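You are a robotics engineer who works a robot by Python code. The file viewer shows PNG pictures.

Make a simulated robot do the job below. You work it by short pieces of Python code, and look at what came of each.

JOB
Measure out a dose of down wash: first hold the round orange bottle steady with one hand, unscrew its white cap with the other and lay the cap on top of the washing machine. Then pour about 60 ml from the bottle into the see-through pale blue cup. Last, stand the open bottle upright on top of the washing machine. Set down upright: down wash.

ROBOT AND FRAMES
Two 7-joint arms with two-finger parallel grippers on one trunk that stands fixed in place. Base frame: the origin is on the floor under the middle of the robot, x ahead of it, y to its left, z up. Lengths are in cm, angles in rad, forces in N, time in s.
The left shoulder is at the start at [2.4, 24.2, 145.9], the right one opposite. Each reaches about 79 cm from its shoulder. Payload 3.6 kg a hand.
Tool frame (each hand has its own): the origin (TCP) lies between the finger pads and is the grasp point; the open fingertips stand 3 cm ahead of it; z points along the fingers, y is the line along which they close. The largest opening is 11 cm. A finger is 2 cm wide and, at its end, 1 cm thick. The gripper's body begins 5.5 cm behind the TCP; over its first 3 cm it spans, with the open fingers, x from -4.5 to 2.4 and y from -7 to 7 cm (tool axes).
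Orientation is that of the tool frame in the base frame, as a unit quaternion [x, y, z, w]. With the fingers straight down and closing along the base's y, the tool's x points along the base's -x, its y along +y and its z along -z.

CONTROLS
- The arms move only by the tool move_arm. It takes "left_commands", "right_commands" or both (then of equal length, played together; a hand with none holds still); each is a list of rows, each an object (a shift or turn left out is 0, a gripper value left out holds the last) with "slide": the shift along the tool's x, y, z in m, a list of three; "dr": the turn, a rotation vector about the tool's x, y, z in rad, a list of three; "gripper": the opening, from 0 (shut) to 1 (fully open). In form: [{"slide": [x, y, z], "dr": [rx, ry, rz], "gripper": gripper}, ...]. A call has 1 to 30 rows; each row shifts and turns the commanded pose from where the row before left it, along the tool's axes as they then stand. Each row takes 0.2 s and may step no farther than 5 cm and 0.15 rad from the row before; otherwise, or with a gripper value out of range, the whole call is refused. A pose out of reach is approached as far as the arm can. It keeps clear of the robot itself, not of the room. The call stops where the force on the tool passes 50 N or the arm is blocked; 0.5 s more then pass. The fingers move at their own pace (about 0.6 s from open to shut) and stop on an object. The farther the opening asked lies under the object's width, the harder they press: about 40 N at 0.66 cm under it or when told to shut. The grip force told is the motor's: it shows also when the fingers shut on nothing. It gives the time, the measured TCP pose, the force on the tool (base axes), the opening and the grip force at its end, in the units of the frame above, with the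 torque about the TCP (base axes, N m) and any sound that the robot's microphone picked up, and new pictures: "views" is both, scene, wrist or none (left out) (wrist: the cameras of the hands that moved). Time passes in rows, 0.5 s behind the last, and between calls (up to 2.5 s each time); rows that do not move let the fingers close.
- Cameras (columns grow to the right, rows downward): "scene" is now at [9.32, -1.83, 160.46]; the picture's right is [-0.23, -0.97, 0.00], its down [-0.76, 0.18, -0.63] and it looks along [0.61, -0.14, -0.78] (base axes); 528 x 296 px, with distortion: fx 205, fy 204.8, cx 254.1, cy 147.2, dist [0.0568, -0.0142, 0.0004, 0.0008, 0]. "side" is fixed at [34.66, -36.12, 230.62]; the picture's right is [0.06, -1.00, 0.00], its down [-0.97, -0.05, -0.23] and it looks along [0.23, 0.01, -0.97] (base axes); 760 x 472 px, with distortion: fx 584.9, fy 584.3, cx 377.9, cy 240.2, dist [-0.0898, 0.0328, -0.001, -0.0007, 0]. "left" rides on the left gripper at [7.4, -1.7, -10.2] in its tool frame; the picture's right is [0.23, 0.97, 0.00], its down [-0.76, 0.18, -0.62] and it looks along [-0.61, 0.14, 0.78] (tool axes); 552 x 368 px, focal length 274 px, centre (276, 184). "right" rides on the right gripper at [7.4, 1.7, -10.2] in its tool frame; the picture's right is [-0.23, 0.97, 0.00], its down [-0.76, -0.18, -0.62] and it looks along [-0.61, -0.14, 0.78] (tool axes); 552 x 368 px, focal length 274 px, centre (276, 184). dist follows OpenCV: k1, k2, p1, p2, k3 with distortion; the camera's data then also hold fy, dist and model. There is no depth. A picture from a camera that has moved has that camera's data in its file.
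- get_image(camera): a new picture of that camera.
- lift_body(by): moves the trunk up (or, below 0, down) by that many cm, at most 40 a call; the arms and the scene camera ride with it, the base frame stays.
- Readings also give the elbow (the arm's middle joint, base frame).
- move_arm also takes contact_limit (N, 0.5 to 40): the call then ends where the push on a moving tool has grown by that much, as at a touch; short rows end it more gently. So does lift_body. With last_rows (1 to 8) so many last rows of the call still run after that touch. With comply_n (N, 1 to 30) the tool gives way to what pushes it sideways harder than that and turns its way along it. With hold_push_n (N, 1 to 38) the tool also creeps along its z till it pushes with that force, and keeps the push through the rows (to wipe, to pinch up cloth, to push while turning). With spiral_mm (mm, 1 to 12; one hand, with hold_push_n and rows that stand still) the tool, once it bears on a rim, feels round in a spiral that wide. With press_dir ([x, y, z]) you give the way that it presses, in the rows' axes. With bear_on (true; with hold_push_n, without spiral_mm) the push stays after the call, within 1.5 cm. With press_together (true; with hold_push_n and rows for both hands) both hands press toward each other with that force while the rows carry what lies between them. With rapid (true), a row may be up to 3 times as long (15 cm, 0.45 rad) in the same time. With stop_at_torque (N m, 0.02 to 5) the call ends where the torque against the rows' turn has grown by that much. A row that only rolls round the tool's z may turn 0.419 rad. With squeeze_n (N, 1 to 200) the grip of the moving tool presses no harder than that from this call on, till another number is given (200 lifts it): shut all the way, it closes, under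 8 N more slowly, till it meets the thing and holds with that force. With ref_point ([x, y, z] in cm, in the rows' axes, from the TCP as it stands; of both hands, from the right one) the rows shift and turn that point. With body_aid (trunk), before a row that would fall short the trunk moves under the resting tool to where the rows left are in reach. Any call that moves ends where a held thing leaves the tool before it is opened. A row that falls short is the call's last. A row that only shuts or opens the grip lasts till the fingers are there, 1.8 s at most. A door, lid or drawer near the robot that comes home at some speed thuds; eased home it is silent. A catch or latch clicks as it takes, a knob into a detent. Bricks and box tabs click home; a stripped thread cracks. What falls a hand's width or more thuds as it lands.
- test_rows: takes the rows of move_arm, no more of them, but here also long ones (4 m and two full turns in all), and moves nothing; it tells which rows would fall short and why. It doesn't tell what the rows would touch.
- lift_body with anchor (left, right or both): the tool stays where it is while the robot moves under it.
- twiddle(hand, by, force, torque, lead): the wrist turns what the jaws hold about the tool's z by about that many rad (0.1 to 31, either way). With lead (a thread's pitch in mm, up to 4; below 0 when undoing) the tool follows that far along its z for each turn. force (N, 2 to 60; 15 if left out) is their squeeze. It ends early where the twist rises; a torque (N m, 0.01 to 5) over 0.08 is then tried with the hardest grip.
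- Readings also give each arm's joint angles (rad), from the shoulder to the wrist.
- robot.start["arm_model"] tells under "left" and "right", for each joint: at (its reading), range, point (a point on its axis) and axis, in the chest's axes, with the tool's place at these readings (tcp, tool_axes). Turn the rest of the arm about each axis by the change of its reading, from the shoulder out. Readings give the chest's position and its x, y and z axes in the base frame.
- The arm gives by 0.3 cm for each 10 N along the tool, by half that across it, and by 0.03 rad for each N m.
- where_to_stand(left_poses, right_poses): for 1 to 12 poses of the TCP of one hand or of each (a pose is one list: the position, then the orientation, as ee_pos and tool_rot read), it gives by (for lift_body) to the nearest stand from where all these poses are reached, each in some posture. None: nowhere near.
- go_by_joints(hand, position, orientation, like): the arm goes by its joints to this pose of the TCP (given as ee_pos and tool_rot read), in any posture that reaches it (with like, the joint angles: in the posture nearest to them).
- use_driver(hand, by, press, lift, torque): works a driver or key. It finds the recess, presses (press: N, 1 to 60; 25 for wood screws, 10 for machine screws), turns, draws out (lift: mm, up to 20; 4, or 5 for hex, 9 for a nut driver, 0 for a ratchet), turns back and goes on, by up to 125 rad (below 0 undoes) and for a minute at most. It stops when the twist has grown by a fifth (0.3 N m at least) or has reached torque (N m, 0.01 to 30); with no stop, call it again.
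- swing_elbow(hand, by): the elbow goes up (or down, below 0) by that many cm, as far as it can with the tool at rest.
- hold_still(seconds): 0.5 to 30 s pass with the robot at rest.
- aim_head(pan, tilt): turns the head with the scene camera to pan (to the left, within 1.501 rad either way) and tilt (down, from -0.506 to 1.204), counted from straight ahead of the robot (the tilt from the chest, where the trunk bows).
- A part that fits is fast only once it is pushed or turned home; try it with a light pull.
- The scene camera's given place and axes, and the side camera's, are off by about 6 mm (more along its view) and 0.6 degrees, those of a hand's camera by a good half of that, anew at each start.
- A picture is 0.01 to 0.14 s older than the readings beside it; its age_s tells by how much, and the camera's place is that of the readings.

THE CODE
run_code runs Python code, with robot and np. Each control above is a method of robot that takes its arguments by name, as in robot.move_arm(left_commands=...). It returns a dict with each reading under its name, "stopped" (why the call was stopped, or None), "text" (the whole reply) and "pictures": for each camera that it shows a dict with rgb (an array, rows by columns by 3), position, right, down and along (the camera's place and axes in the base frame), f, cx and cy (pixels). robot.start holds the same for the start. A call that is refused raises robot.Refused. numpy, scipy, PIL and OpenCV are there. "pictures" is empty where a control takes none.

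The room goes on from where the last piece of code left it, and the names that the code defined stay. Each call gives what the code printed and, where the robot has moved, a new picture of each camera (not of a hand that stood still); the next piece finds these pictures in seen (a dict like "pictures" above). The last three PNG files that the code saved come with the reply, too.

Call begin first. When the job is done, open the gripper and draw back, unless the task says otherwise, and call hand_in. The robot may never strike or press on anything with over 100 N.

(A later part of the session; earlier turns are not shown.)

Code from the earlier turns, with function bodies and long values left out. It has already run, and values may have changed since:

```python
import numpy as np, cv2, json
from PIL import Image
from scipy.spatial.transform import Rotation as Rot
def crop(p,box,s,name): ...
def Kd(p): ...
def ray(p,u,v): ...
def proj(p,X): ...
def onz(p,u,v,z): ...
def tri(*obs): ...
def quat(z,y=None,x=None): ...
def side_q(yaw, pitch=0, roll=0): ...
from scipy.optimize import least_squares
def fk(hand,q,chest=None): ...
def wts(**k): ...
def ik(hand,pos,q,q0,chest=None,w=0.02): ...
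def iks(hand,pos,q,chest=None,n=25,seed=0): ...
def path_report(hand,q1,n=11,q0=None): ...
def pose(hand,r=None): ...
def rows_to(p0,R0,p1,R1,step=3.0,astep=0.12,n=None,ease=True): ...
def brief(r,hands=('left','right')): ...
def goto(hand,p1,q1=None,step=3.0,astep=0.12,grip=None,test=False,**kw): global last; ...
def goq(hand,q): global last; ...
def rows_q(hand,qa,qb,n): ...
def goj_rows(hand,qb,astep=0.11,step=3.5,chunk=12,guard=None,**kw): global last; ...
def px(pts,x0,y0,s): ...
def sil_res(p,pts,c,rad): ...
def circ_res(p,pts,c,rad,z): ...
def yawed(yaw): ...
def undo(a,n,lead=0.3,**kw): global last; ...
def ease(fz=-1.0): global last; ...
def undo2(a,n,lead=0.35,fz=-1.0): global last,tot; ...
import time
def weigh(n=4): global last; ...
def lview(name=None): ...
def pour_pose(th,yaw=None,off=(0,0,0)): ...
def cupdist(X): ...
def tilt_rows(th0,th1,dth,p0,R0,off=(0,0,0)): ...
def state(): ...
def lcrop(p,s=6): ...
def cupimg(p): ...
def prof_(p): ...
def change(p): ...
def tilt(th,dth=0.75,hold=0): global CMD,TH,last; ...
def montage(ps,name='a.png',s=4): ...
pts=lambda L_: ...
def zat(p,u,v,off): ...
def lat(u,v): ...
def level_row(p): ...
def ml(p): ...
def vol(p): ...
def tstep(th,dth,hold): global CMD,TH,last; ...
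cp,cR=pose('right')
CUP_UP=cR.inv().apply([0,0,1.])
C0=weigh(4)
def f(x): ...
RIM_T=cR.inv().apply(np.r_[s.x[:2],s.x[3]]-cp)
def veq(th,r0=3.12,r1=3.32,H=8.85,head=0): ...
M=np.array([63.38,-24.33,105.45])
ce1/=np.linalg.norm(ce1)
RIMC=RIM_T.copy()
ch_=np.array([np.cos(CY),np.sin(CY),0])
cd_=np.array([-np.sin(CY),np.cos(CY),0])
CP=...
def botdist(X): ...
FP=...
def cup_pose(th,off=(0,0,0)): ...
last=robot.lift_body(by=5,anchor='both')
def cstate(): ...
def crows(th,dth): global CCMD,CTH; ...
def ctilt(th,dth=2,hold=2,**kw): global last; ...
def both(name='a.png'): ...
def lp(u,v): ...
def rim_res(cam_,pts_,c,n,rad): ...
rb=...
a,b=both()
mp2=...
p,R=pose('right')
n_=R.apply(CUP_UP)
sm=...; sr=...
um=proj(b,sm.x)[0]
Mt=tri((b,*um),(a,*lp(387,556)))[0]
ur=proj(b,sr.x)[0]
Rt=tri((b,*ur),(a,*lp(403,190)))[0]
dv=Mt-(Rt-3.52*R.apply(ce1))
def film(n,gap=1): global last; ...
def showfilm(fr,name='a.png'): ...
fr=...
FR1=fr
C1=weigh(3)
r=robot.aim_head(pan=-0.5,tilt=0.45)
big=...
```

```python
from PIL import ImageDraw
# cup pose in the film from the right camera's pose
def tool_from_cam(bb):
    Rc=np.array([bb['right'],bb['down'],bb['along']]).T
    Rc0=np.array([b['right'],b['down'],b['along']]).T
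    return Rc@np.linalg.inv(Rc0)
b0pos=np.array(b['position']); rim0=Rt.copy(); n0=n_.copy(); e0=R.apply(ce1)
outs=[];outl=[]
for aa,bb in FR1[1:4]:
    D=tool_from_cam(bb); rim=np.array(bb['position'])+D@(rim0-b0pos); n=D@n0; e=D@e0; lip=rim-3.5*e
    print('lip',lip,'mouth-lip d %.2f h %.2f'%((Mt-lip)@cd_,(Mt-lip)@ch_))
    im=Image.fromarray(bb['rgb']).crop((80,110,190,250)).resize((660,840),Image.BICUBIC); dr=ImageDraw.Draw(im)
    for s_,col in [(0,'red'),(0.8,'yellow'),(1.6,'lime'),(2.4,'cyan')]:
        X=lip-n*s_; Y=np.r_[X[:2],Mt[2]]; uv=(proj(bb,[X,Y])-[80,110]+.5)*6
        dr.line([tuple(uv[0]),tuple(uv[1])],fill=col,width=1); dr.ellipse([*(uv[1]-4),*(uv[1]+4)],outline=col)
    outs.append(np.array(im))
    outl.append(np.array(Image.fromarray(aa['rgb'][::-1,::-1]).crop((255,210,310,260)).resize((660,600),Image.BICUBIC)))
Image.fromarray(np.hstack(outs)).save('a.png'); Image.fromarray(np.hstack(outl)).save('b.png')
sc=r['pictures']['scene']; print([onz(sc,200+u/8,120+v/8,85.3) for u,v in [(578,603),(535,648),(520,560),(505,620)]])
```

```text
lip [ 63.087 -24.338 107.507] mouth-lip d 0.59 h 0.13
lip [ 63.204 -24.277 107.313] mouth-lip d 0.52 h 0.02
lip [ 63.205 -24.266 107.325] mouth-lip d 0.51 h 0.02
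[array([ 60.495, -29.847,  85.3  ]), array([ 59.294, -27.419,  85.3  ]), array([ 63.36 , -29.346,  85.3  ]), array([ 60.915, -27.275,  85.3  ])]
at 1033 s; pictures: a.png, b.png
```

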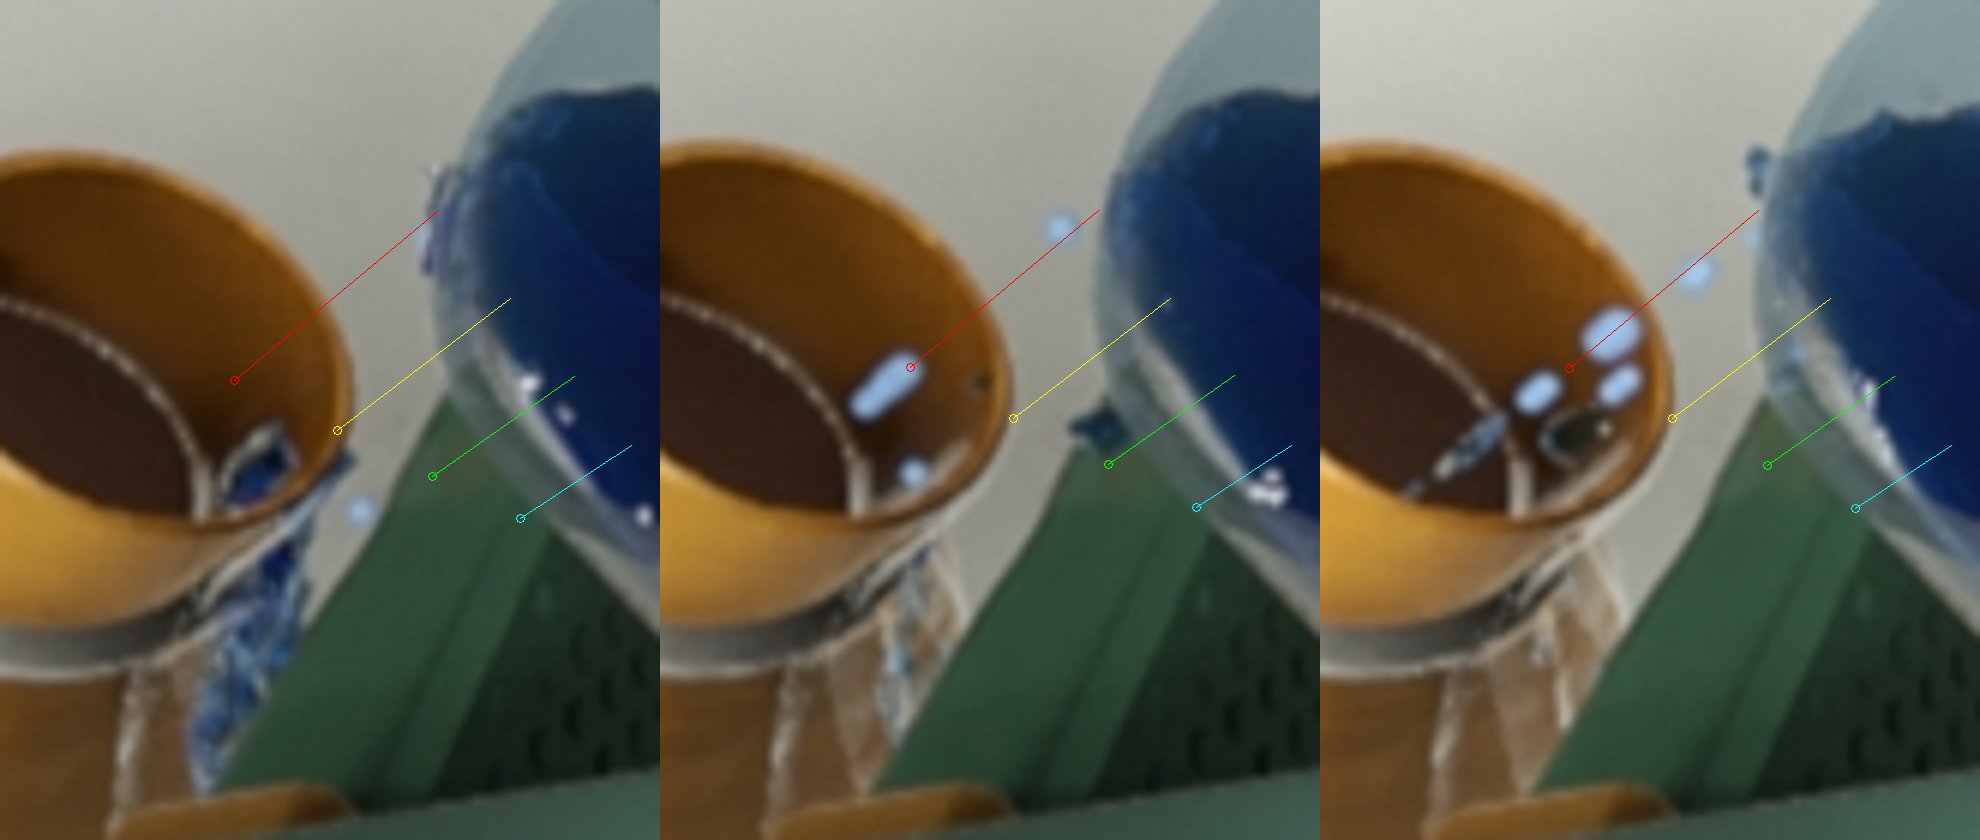

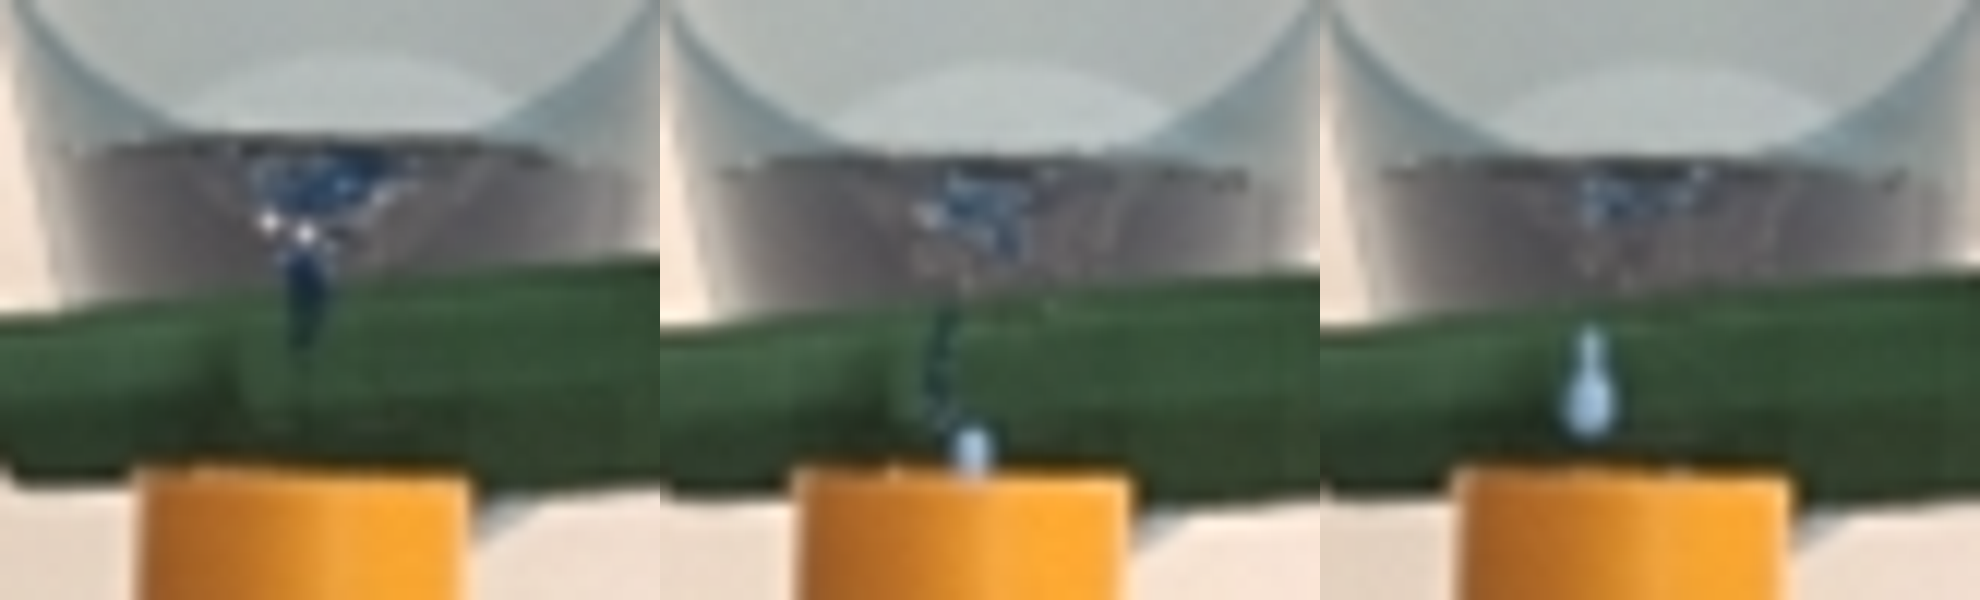

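```python
ctilt(0,2.5,hold=2)
last=robot.lift_body(by=13,anchor='both'); brief(last)
FY=-0.05; fh=np.array([np.cos(FY),np.sin(FY),0]); fd=np.array([-np.sin(FY),np.cos(FY),0])
FWD_T=cR.inv().apply([np.cos(-0.3),np.sin(-0.3),0]); FLIP_T=RIMC+3.52*FWD_T
M=np.array([63.3,-24.0,105.45])
def cup_pose(th,off=(0,0,0)):
    R=Rot.from_rotvec(np.radians(th)*fd)*Rot.from_rotvec([0,0,FY+0.3])*cR
    z=np.interp(th,[0,30,45,55,62,70,90],[4.5,4.5,3.4,2.2,1.7,1.4,1.3]); b=np.interp(th,[0,30,45,55,90],[5.5,2.5,0.0,-0.6,-0.6])
    lip=M+[0,0,z]-b*fh+np.array(off); return lip-R.apply(FLIP_T),R,lip
CLIP_T=FLIP_T
q=np.array(last['right_joint angles'])
for th in [0,15,30,45,55,62,66,72]:
    p,R,lip=cup_pose(th); q,e=ik('right',p,R.as_quat(),q,w=0.05)
    print(th,p.round(1),'q',q.round(2),'e %.2f'%e,'elb',fk('right',q)[2][3].round(0),'cup %.2f hand %.2f'%(botdist(p+R.apply(CP)),botdist(p+R.apply(FP))))
p0,R0=pose('right'); p,R,_=cup_pose(0)
rows=rows_to(p0,R0,p,R,n=1); COFF=np.zeros(3); CTH=0; CCMD=(p,R); rows+=crows(73,6)
print(robot.test_rows(right_commands=rows)['text'])
```

```text
t 1037.8 cmd 0 (0.42, array([ 62.34, -31.69, 110.07])) [-0.03, -0.08, -1.35] None
t 1040.4 stopped None chest [6.3, -0.07, 115.81]
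  left [64.32, -8.89, 108.02] [0.668, 0.52, -0.348, 0.403] F [-1.4, 0.1, -0.8] None T [0.0, 0.03, 0.03] w 10.97 0.0 
     q [1.634, -0.023, -1.122, 0.581, 2.555, -1.426, -0.995] elb [39.48, 20.92, 113.26]
  right [62.61, -35.23, 105.91] [0.786, -0.041, 0.616, 0.036] F [0.0, 0.4, -0.6] None T [-0.02, -0.03, 0.02] w 6.85 15.6 
     q [1.873, 1.173, -1.888, 1.995, 0.396, -1.054, -1.223] elb [22.69, -51.76, 116.81]
0 [ 54.9 -23.6 106. ] q [ 1.81  1.02 -1.83  2.34  0.57 -1.6  -0.97] e 0.00 elb [ 27. -49. 116.] cup 2.29 hand 4.87
15 [ 55.5 -23.6 106.9] q [ 1.95  1.   -1.78  2.27  1.01 -1.53 -1.17] e 0.00 elb [ 27. -49. 119.] cup 3.26 hand 4.58
30 [ 56.4 -23.7 108. ] q [ 2.04  0.95 -1.73  2.1   1.45 -1.54 -1.39] e 0.00 elb [ 28. -48. 121.] cup 3.37 hand 4.20
45 [ 58.5 -23.8 108.1] q [ 2.06  0.83 -1.7   1.82  1.81 -1.61 -1.6 ] e 0.00 elb [ 30. -45. 122.] cup 1.57 hand 2.95
55 [ 59.1 -23.8 107.8] q [ 2.06  0.76 -1.71  1.64  2.04 -1.71 -1.69] e 0.00 elb [ 32. -44. 123.] cup 0.78 hand 2.81
62 [ 59.1 -23.8 107.8] q [ 2.07  0.7  -1.72  1.52  2.2  -1.8  -1.73] e 0.00 elb [ 33. -42. 123.] cup 0.67 hand 2.96
66 [ 59.2 -23.8 108. ] q [ 2.08  0.67 -1.73  1.44  2.29 -1.86 -1.74] e 0.00 elb [ 33. -41. 124.] cup 0.70 hand 3.04
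72 [ 59.3 -23.8 108.4] q [ 2.08  0.61 -1.75  1.31  2.43 -1.97 -1.76] e 0.00 elb [ 34. -40. 124.] cup 0.79 hand 3.14
every row is in reach
at 1040 s; pictures: scene, right, side
```

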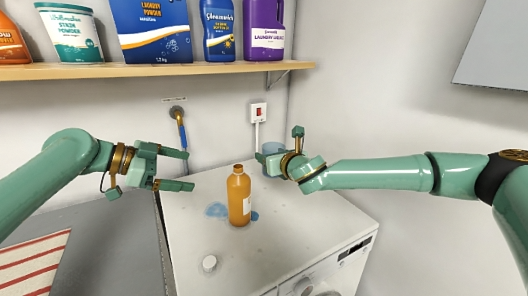

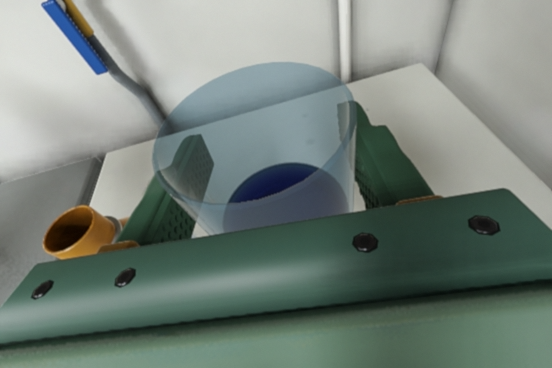

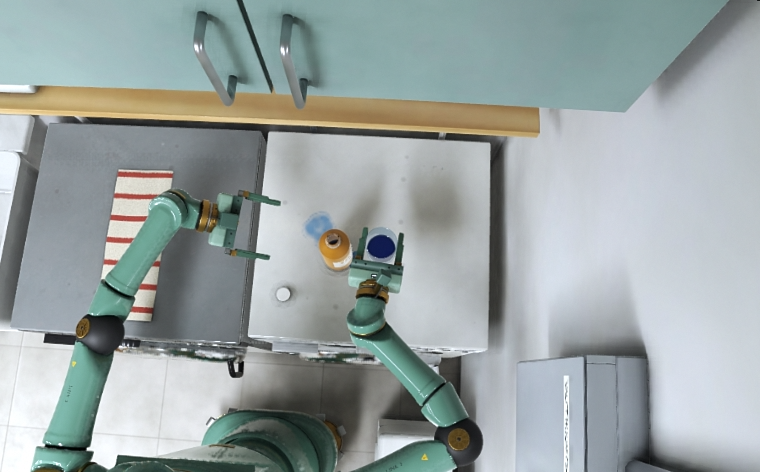

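```python
last=robot.move_arm(right_commands=[{'gripper':0.0},{},{}],squeeze_n=22)
p,R,_=cup_pose(0)
goto('right',[55,-32.5,106],R,step=1.0)
if last['right_elbow'][2]<121 and not last['stopped']:
    goto('right',p,R,step=1.0)
    CTH=0; CCMD=pose('right')
    ctilt(25,1.5,hold=0); brief(last,('right',))
    ctilt(45,1.25,hold=3); brief(last,('right',))
def both(name='a.png'):
    a=lview(); b=robot.get_image(camera='right')['pictures']['right']
    A_=Image.fromarray(a['rgb'][::-1,::-1]).crop((250,170,390,290)).resize((980,840),Image.BICUBIC)
    B_=Image.fromarray(b['rgb']).crop((130,0,410,280)).resize((840,840),Image.BICUBIC)
    Image.fromarray(np.hstack([np.array(A_),np.array(B_)])).save(name); return a,b
a,b=both()
```

```text
t 1043.9 stopped None chest [6.33, -0.08, 115.8]
  right [54.9, -32.67, 106.05] [0.788, -0.021, 0.616, 0.016] F [0.1, -0.1, -0.9] None T [-0.03, -0.02, -0.02] w 6.85 19.2 
     q [1.845, 1.325, -1.868, 2.314, 0.4, -1.208, -1.194] elb [18.64, -53.87, 115.49]
t 1046.8 stopped None chest [6.32, 0.07, 115.67]
  right [54.81, -23.46, 106.05] [0.788, -0.018, 0.615, 0.015] F [0.6, -0.4, -2.1] None T [-0.02, 0.0, 0.0] w 6.85 20.0 
     q [1.822, 1.026, -1.838, 2.353, 0.574, -1.604, -0.97] elb [26.69, -49.53, 115.77]
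t 1050.7 cmd 25 (25.48, array([ 60.33, -23.96, 109.95])) None None
t 1050.7 stopped None chest [6.32, 0.05, 115.67]
  right [56.07, -23.76, 107.65] [0.905, -0.022, 0.425, 0.013] F [0.5, -0.6, -1.3] None T [0.0, -0.02, 0.0] w 6.85 20.2 
     q [2.032, 0.972, -1.749, 2.161, 1.319, -1.52, -1.326] elb [27.67, -48.42, 120.47]
t 1054.6 cmd 45 (45.05, array([ 63.33, -24.01, 108.91])) [0.06, 0.13, -0.89] None
t 1054.6 stopped None chest [6.42, 0.0, 115.64]
  right [58.54, -23.78, 108.17] [0.964, -0.023, 0.265, 0.009] F [0.7, 0.2, -1.0] [0.06, 0.13, -0.89] T [-0.05, -0.03, 0.0] w 6.85 19.6 
     q [2.1, 0.831, -1.745, 1.817, 1.822, -1.585, -1.602] elb [30.21, -45.11, 122.97]
at 1055 s; pictures: scene, right, side, a.png
```

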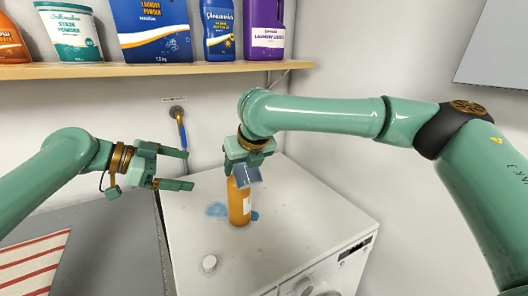

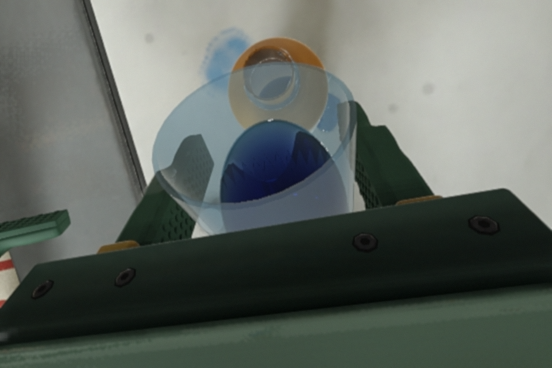

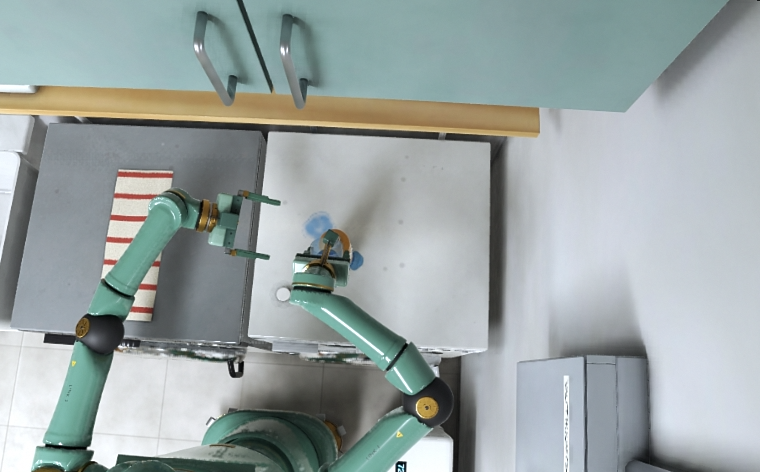

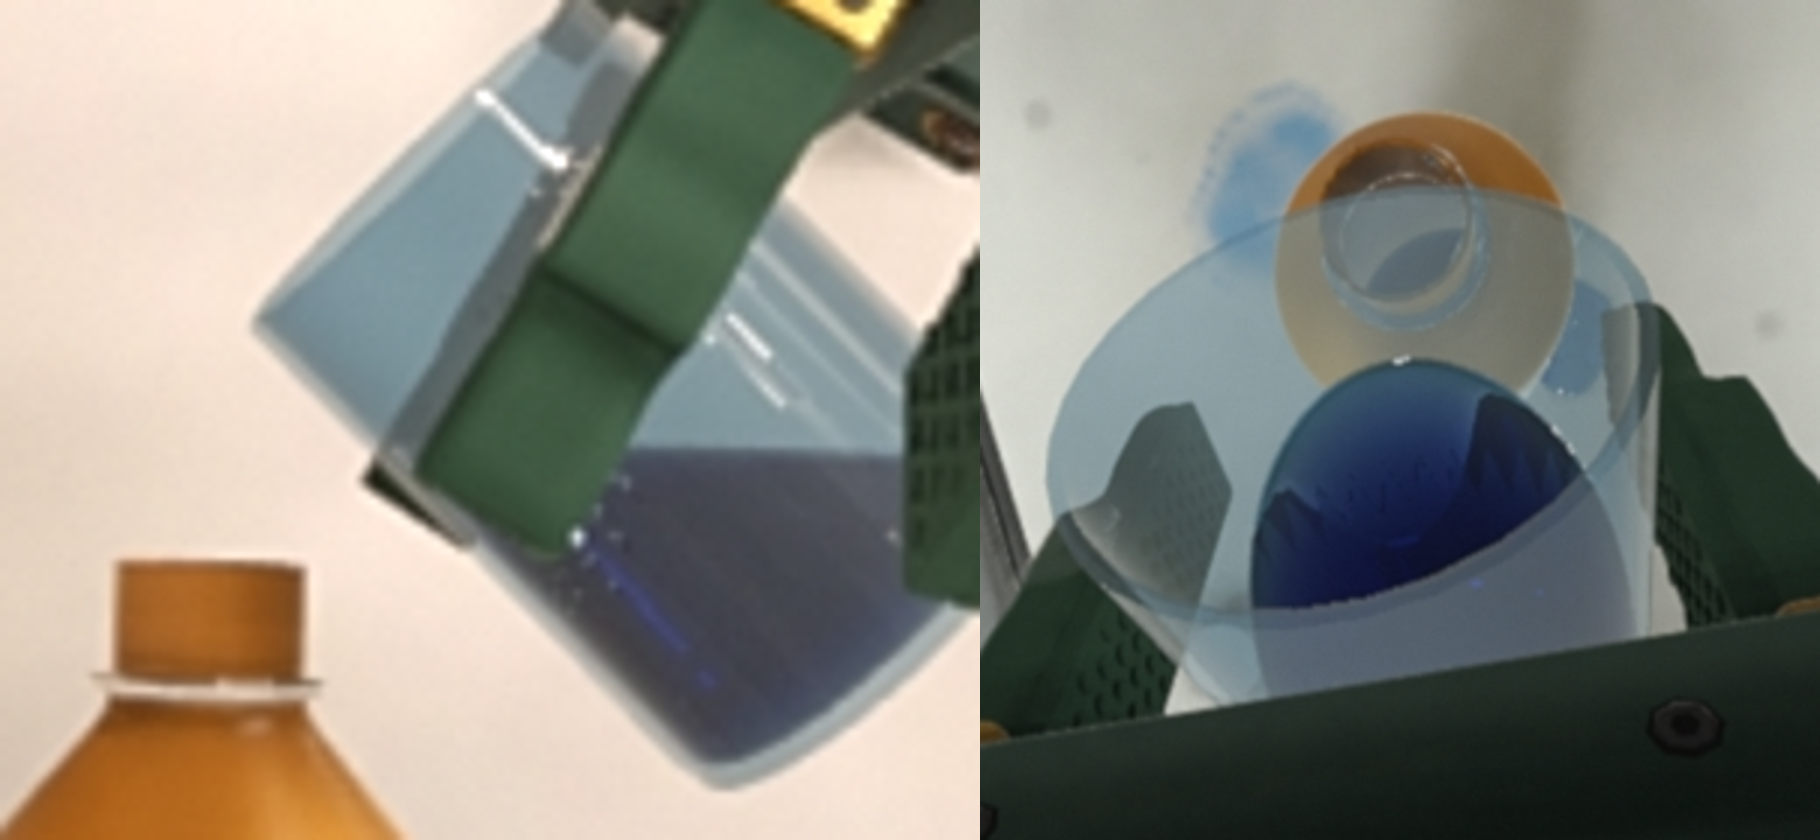

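```python
mc=px([(1397-980,222)],130,0,3)[0]; p,R=pose('right'); n_=R.apply(CUP_UP)
rb2=px([(u-980,v) for u,v in [(1046,460),(1072,375),(1150,292),(1260,225),(1370,191),(1450,185),(1550,205),(1625,260),(1658,345),(1072,535),(1140,595)]],130,0,3)
sr=least_squares(lambda x:rim_res(b,rb2,x,n_,3.52),p+R.apply(RIM_T)); lipm=sr.x+3.52*R.apply(FWD_T)
for dz in (3.3,3.5,3.7):
    mm=onz(b,*mc,lipm[2]-dz); print('mouth-lip h %.2f d %.2f'%((mm-lipm)@fh,(mm-lipm)@fd))
print(sr.fun.std(),lipm,cstate())
COFF=0.5*fh
ctilt(58,0.8,hold=3,contact_limit=2); a,b=both()
```

```text
mouth-lip h 0.35 d -0.47
mouth-lip h 0.41 d -0.46
mouth-lip h 0.46 d -0.44
0.9515942409930067 [ 63.408 -23.895 108.502] (45.05, array([ 63.33, -24.01, 108.91]))
t 1058.8 cmd 58 (58.07, array([ 64.58, -24.03, 107.31])) [0.41, 0.14, -1.15] None
at 1059 s; pictures: scene, right, side, a.png
```

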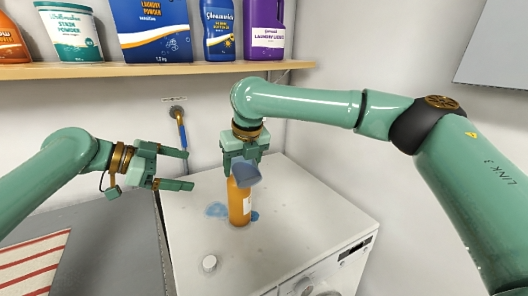

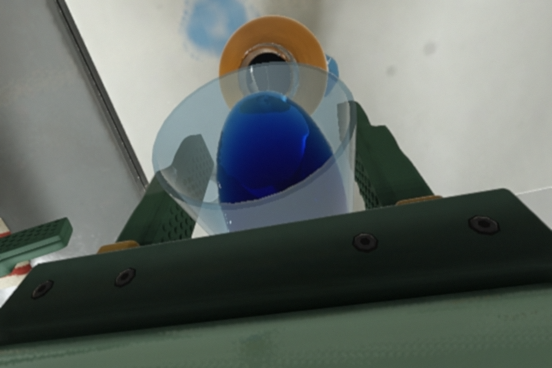

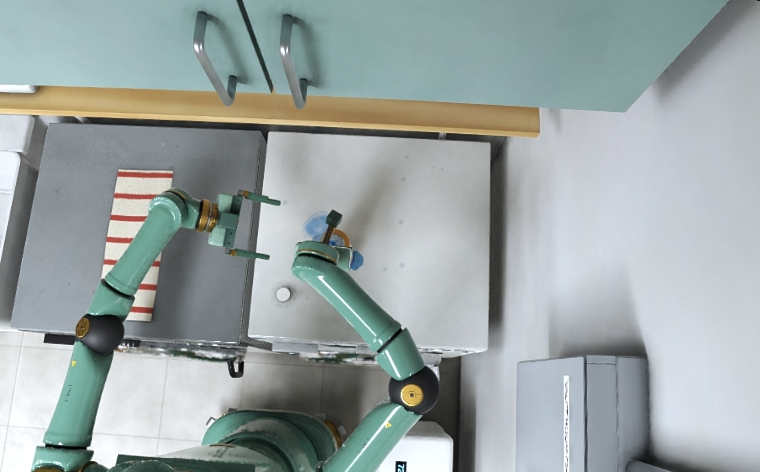

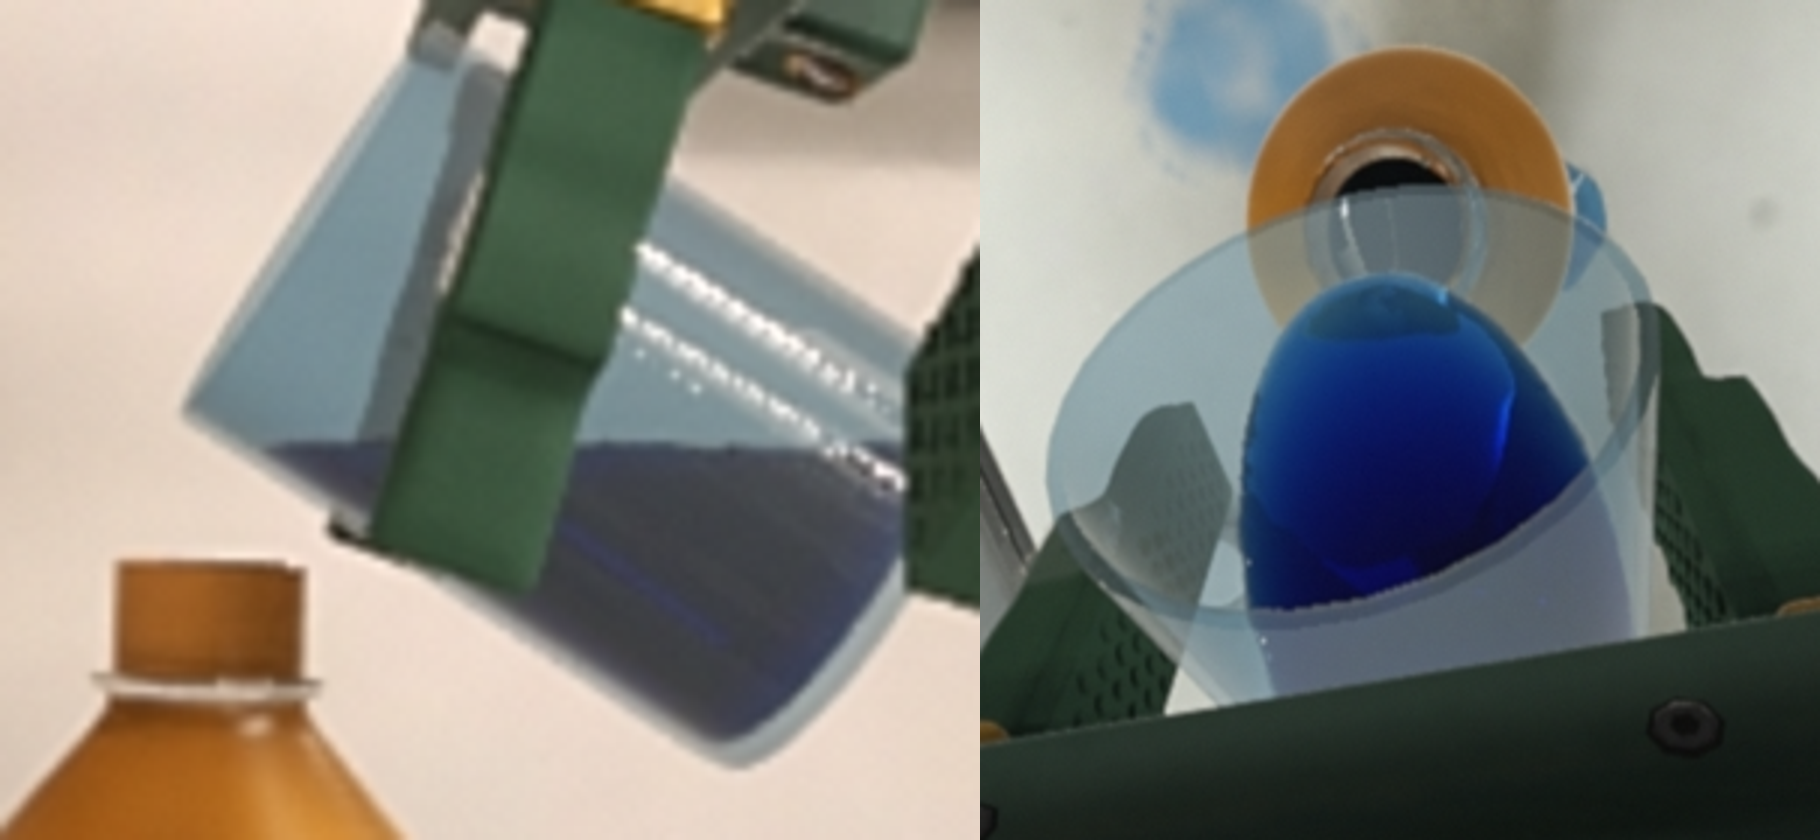

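```python
def lateral(b,mc,dz):
    p,R=pose('right'); n_=R.apply(CUP_UP)
    sr=least_squares(lambda x:rim_res(b,rb2,x,n_,3.52),p+R.apply(RIM_T)); e=np.array([0,0,-1.])+n_*n_[2]; e/=np.linalg.norm(e); lipm=sr.x+3.52*e
    mm=onz(b,*mc,lipm[2]-dz); print('mouth-lip h %.2f d %.2f'%((mm-lipm)@fh,(mm-lipm)@fd),'lip px',(proj(b,[lipm,lipm-[0,0,dz]])-[130,0]+.5)*3+[980,0])
lateral(b,px([(1390-980,218)],130,0,3)[0],2.17)
COFF=0.58*fh-0.4*fd+np.array([0,0,-0.45])
ctilt(58.5,0.5,hold=3,contact_limit=2)
ctilt(62,0.7,hold=4,contact_limit=2); a,b=both()
```

```text
mouth-lip h -0.34 d -0.49 lip px [[1336.744  198.505]
 [1357.306  204.018]]
t 1061.9 cmd 58.5 (58.53, array([ 64.41, -24.42, 106.94])) [-0.25, -0.28, -1.23] None
t 1064.0 cmd 62 (62.0, array([ 64.49, -24.66, 106.72])) [-0.02, 0.01, -1.27] None
at 1064 s; pictures: scene, right, side, a.png
```

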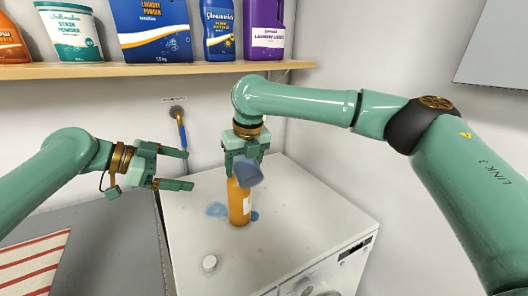

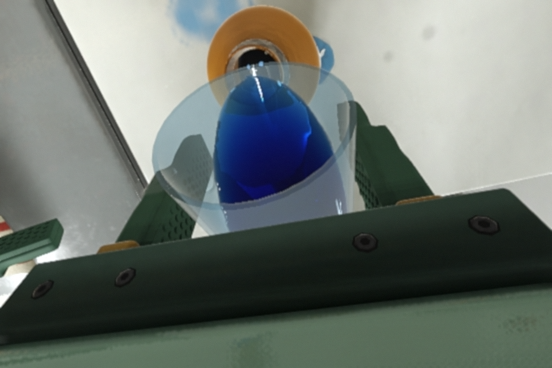

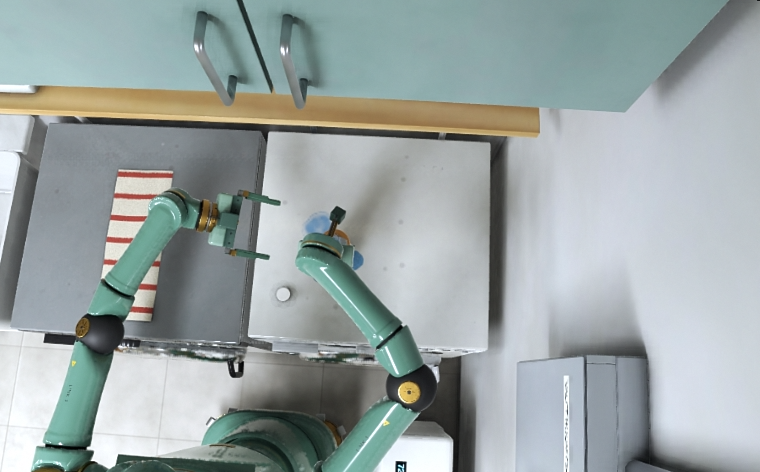

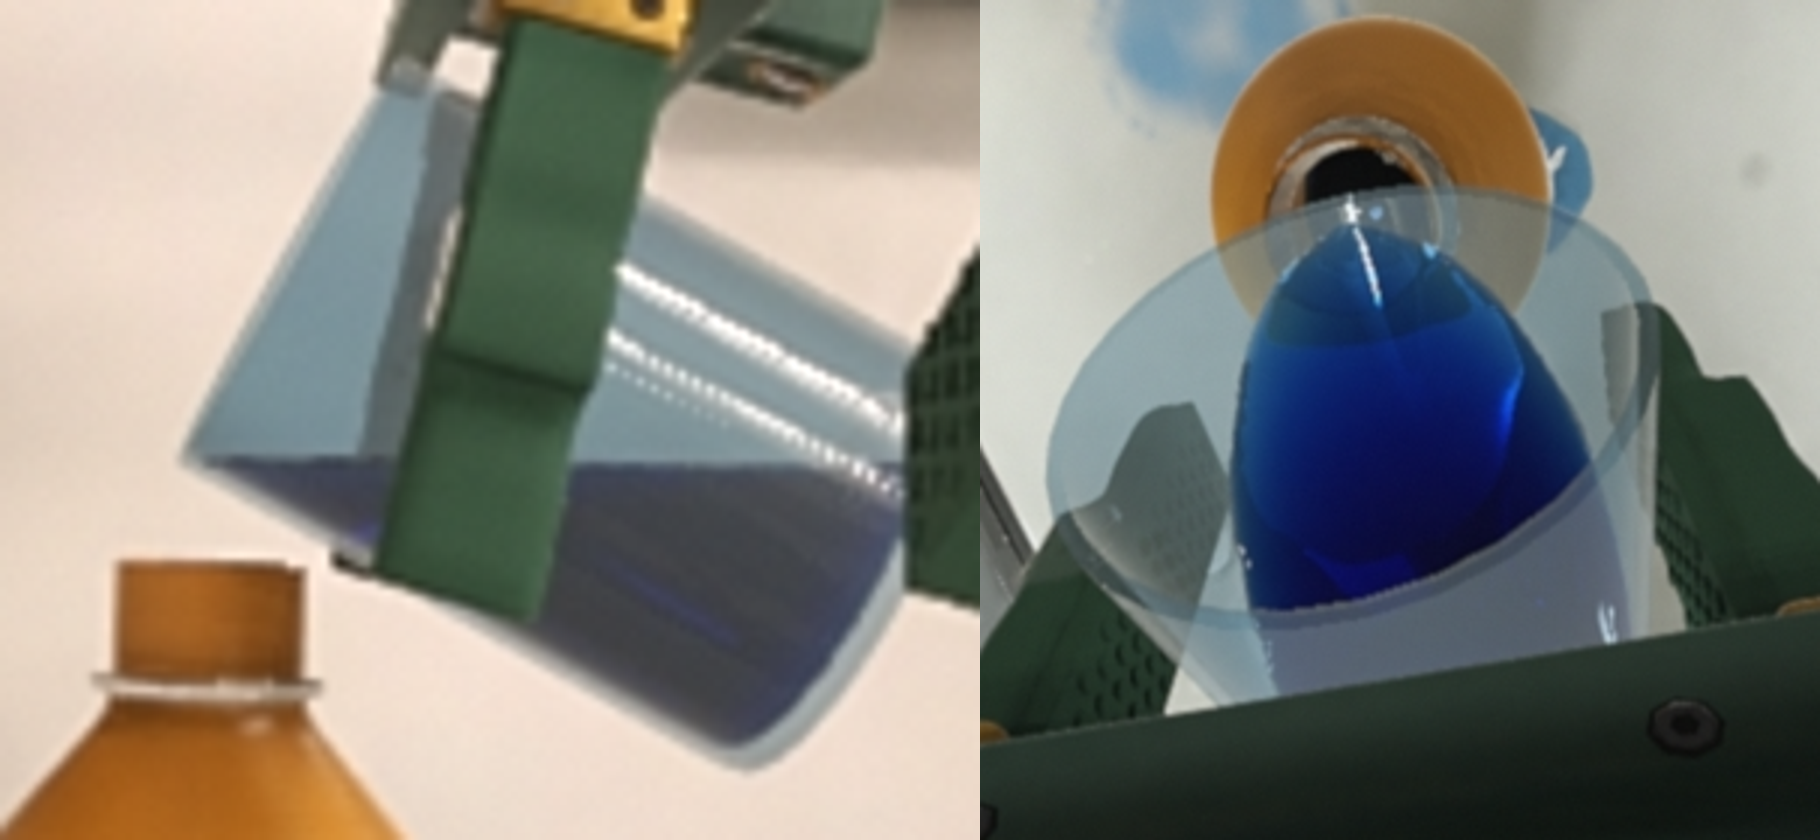

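```python
COFF=0.72*fh-0.35*fd+np.array([0,0,-0.45])
def showfilm(fr,name='a.png'):
    top=np.hstack([np.array(Image.fromarray(a['rgb'][::-1,::-1]).crop((258,222,308,272)).resize((300,300),Image.BICUBIC)) for a,b in fr])
    bot=np.hstack([np.array(Image.fromarray(b['rgb']).crop((205,10,330,135)).resize((300,300),Image.BICUBIC)) for a,b in fr])
    Image.fromarray(np.vstack([top,bot])).save(name)
fr=[]
for th in [62.6,63.2,63.8,64.3,64.8,65.3]:
    ctilt(th,0.3,hold=2); fr+=film(2,1)
showfilm(fr[:6],'a.png'); showfilm(fr[6:],'b.png')
```

```text
t 1068.2 cmd 62.6 (62.81, array([ 64.56, -24.52, 106.56])) [0.23, -0.18, -1.07] None
t 1070.7 cmd 63.2 (63.17, array([ 64.85, -24.55, 106.68])) [-0.43, -0.06, -0.78] None
t 1073.1 cmd 63.8 (63.95, array([ 64.75, -24.6 , 106.54])) [-0.35, 0.25, -1.5] None
t 1075.7 cmd 64.3 (64.43, array([ 64.77, -24.56, 106.49])) [0.03, 0.11, -1.45] None
t 1078.2 cmd 64.8 (65.0, array([ 64.8 , -24.51, 106.43])) [0.18, -0.36, -1.54] None
t 1080.7 cmd 65.3 (65.47, array([ 64.64, -24.4 , 106.63])) [0.28, -0.15, -0.95] None
at 1082 s; pictures: scene, right, side, a.png, b.png
```

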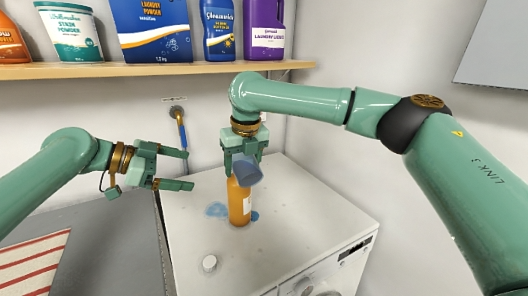

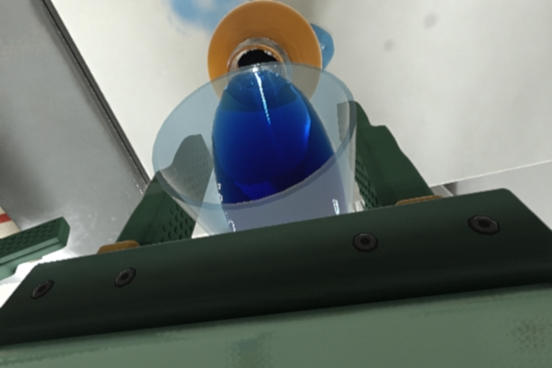

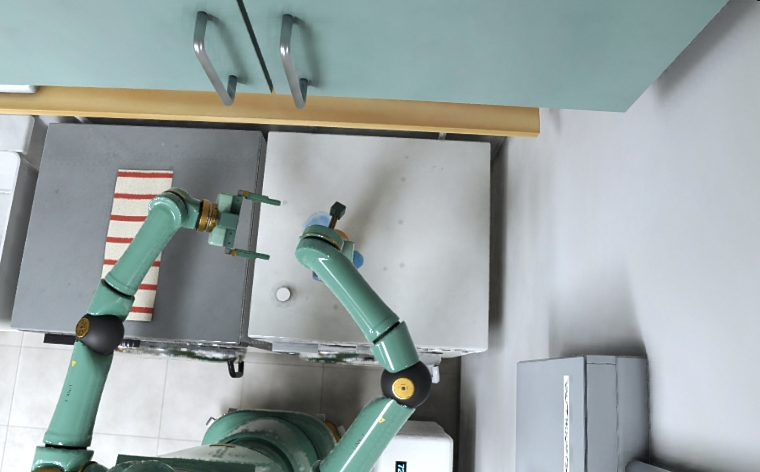

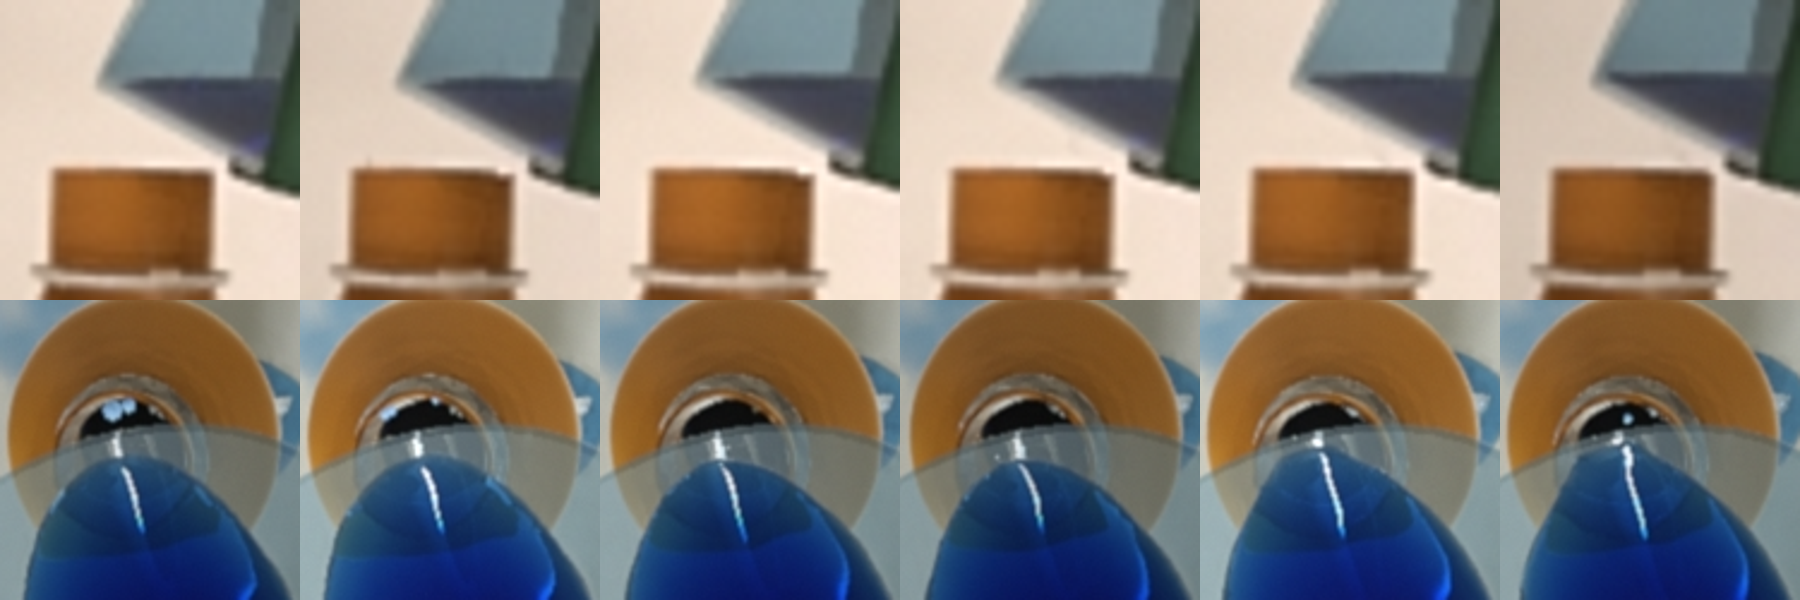

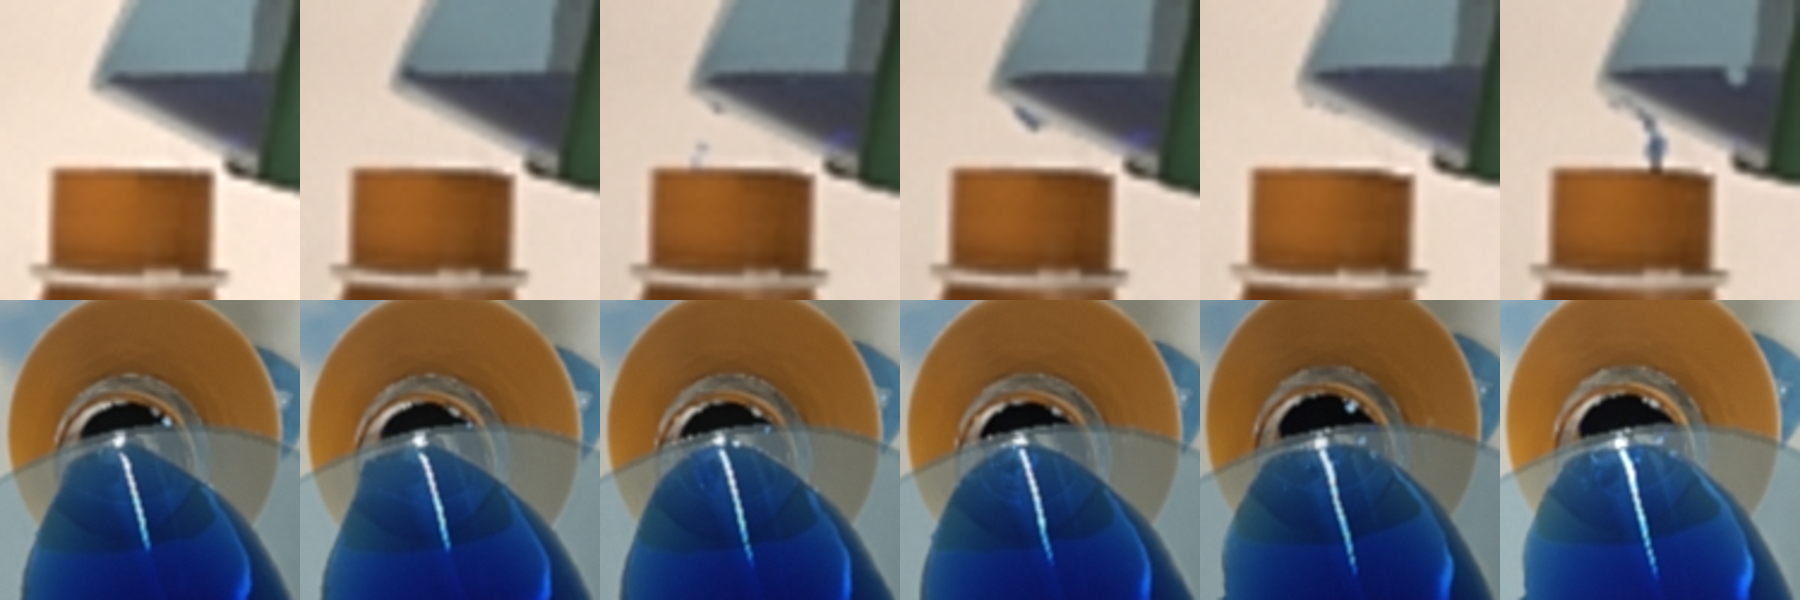

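```python
COFF=0.66*fh-0.35*fd+np.array([0,0,-0.45])
fr=[]
for th in [65.7,66.1,66.5,66.9,67.3,67.7]:
    ctilt(th,0.2,hold=2); fr+=film(2,1)
showfilm(fr[:6],'a.png'); showfilm(fr[6:],'b.png')
t=time.time(); last=robot.hold_still(seconds=8); print(last['right_mean force'],time.time()-t)
```

```text
t 1083.5 cmd 65.7 (66.04, array([ 64.64, -24.31, 106.46])) [0.02, 0.31, -0.64] None
t 1085.9 cmd 66.1 (65.93, array([ 64.61, -24.35, 106.47])) [0.31, -0.13, -0.91] None
t 1087.4 cmd 66.5 (66.6, array([ 64.66, -24.38, 106.55])) [-0.26, 0.03, -1.17] None
t 1090.0 cmd 66.9 (67.08, array([ 64.66, -24.45, 106.38])) [0.06, -0.05, -1.05] None
t 1092.5 cmd 67.3 (67.08, array([ 64.9 , -24.54, 106.46])) [-0.46, 0.01, -0.74] None
t 1095.2 cmd 67.7 (67.76, array([ 64.86, -24.55, 106.45])) [-0.05, 0.22, -0.77] None
[0.0, -0.02, -0.97] 44.2056987285614
at 1106 s; pictures: scene, side, a.png, b.png
```

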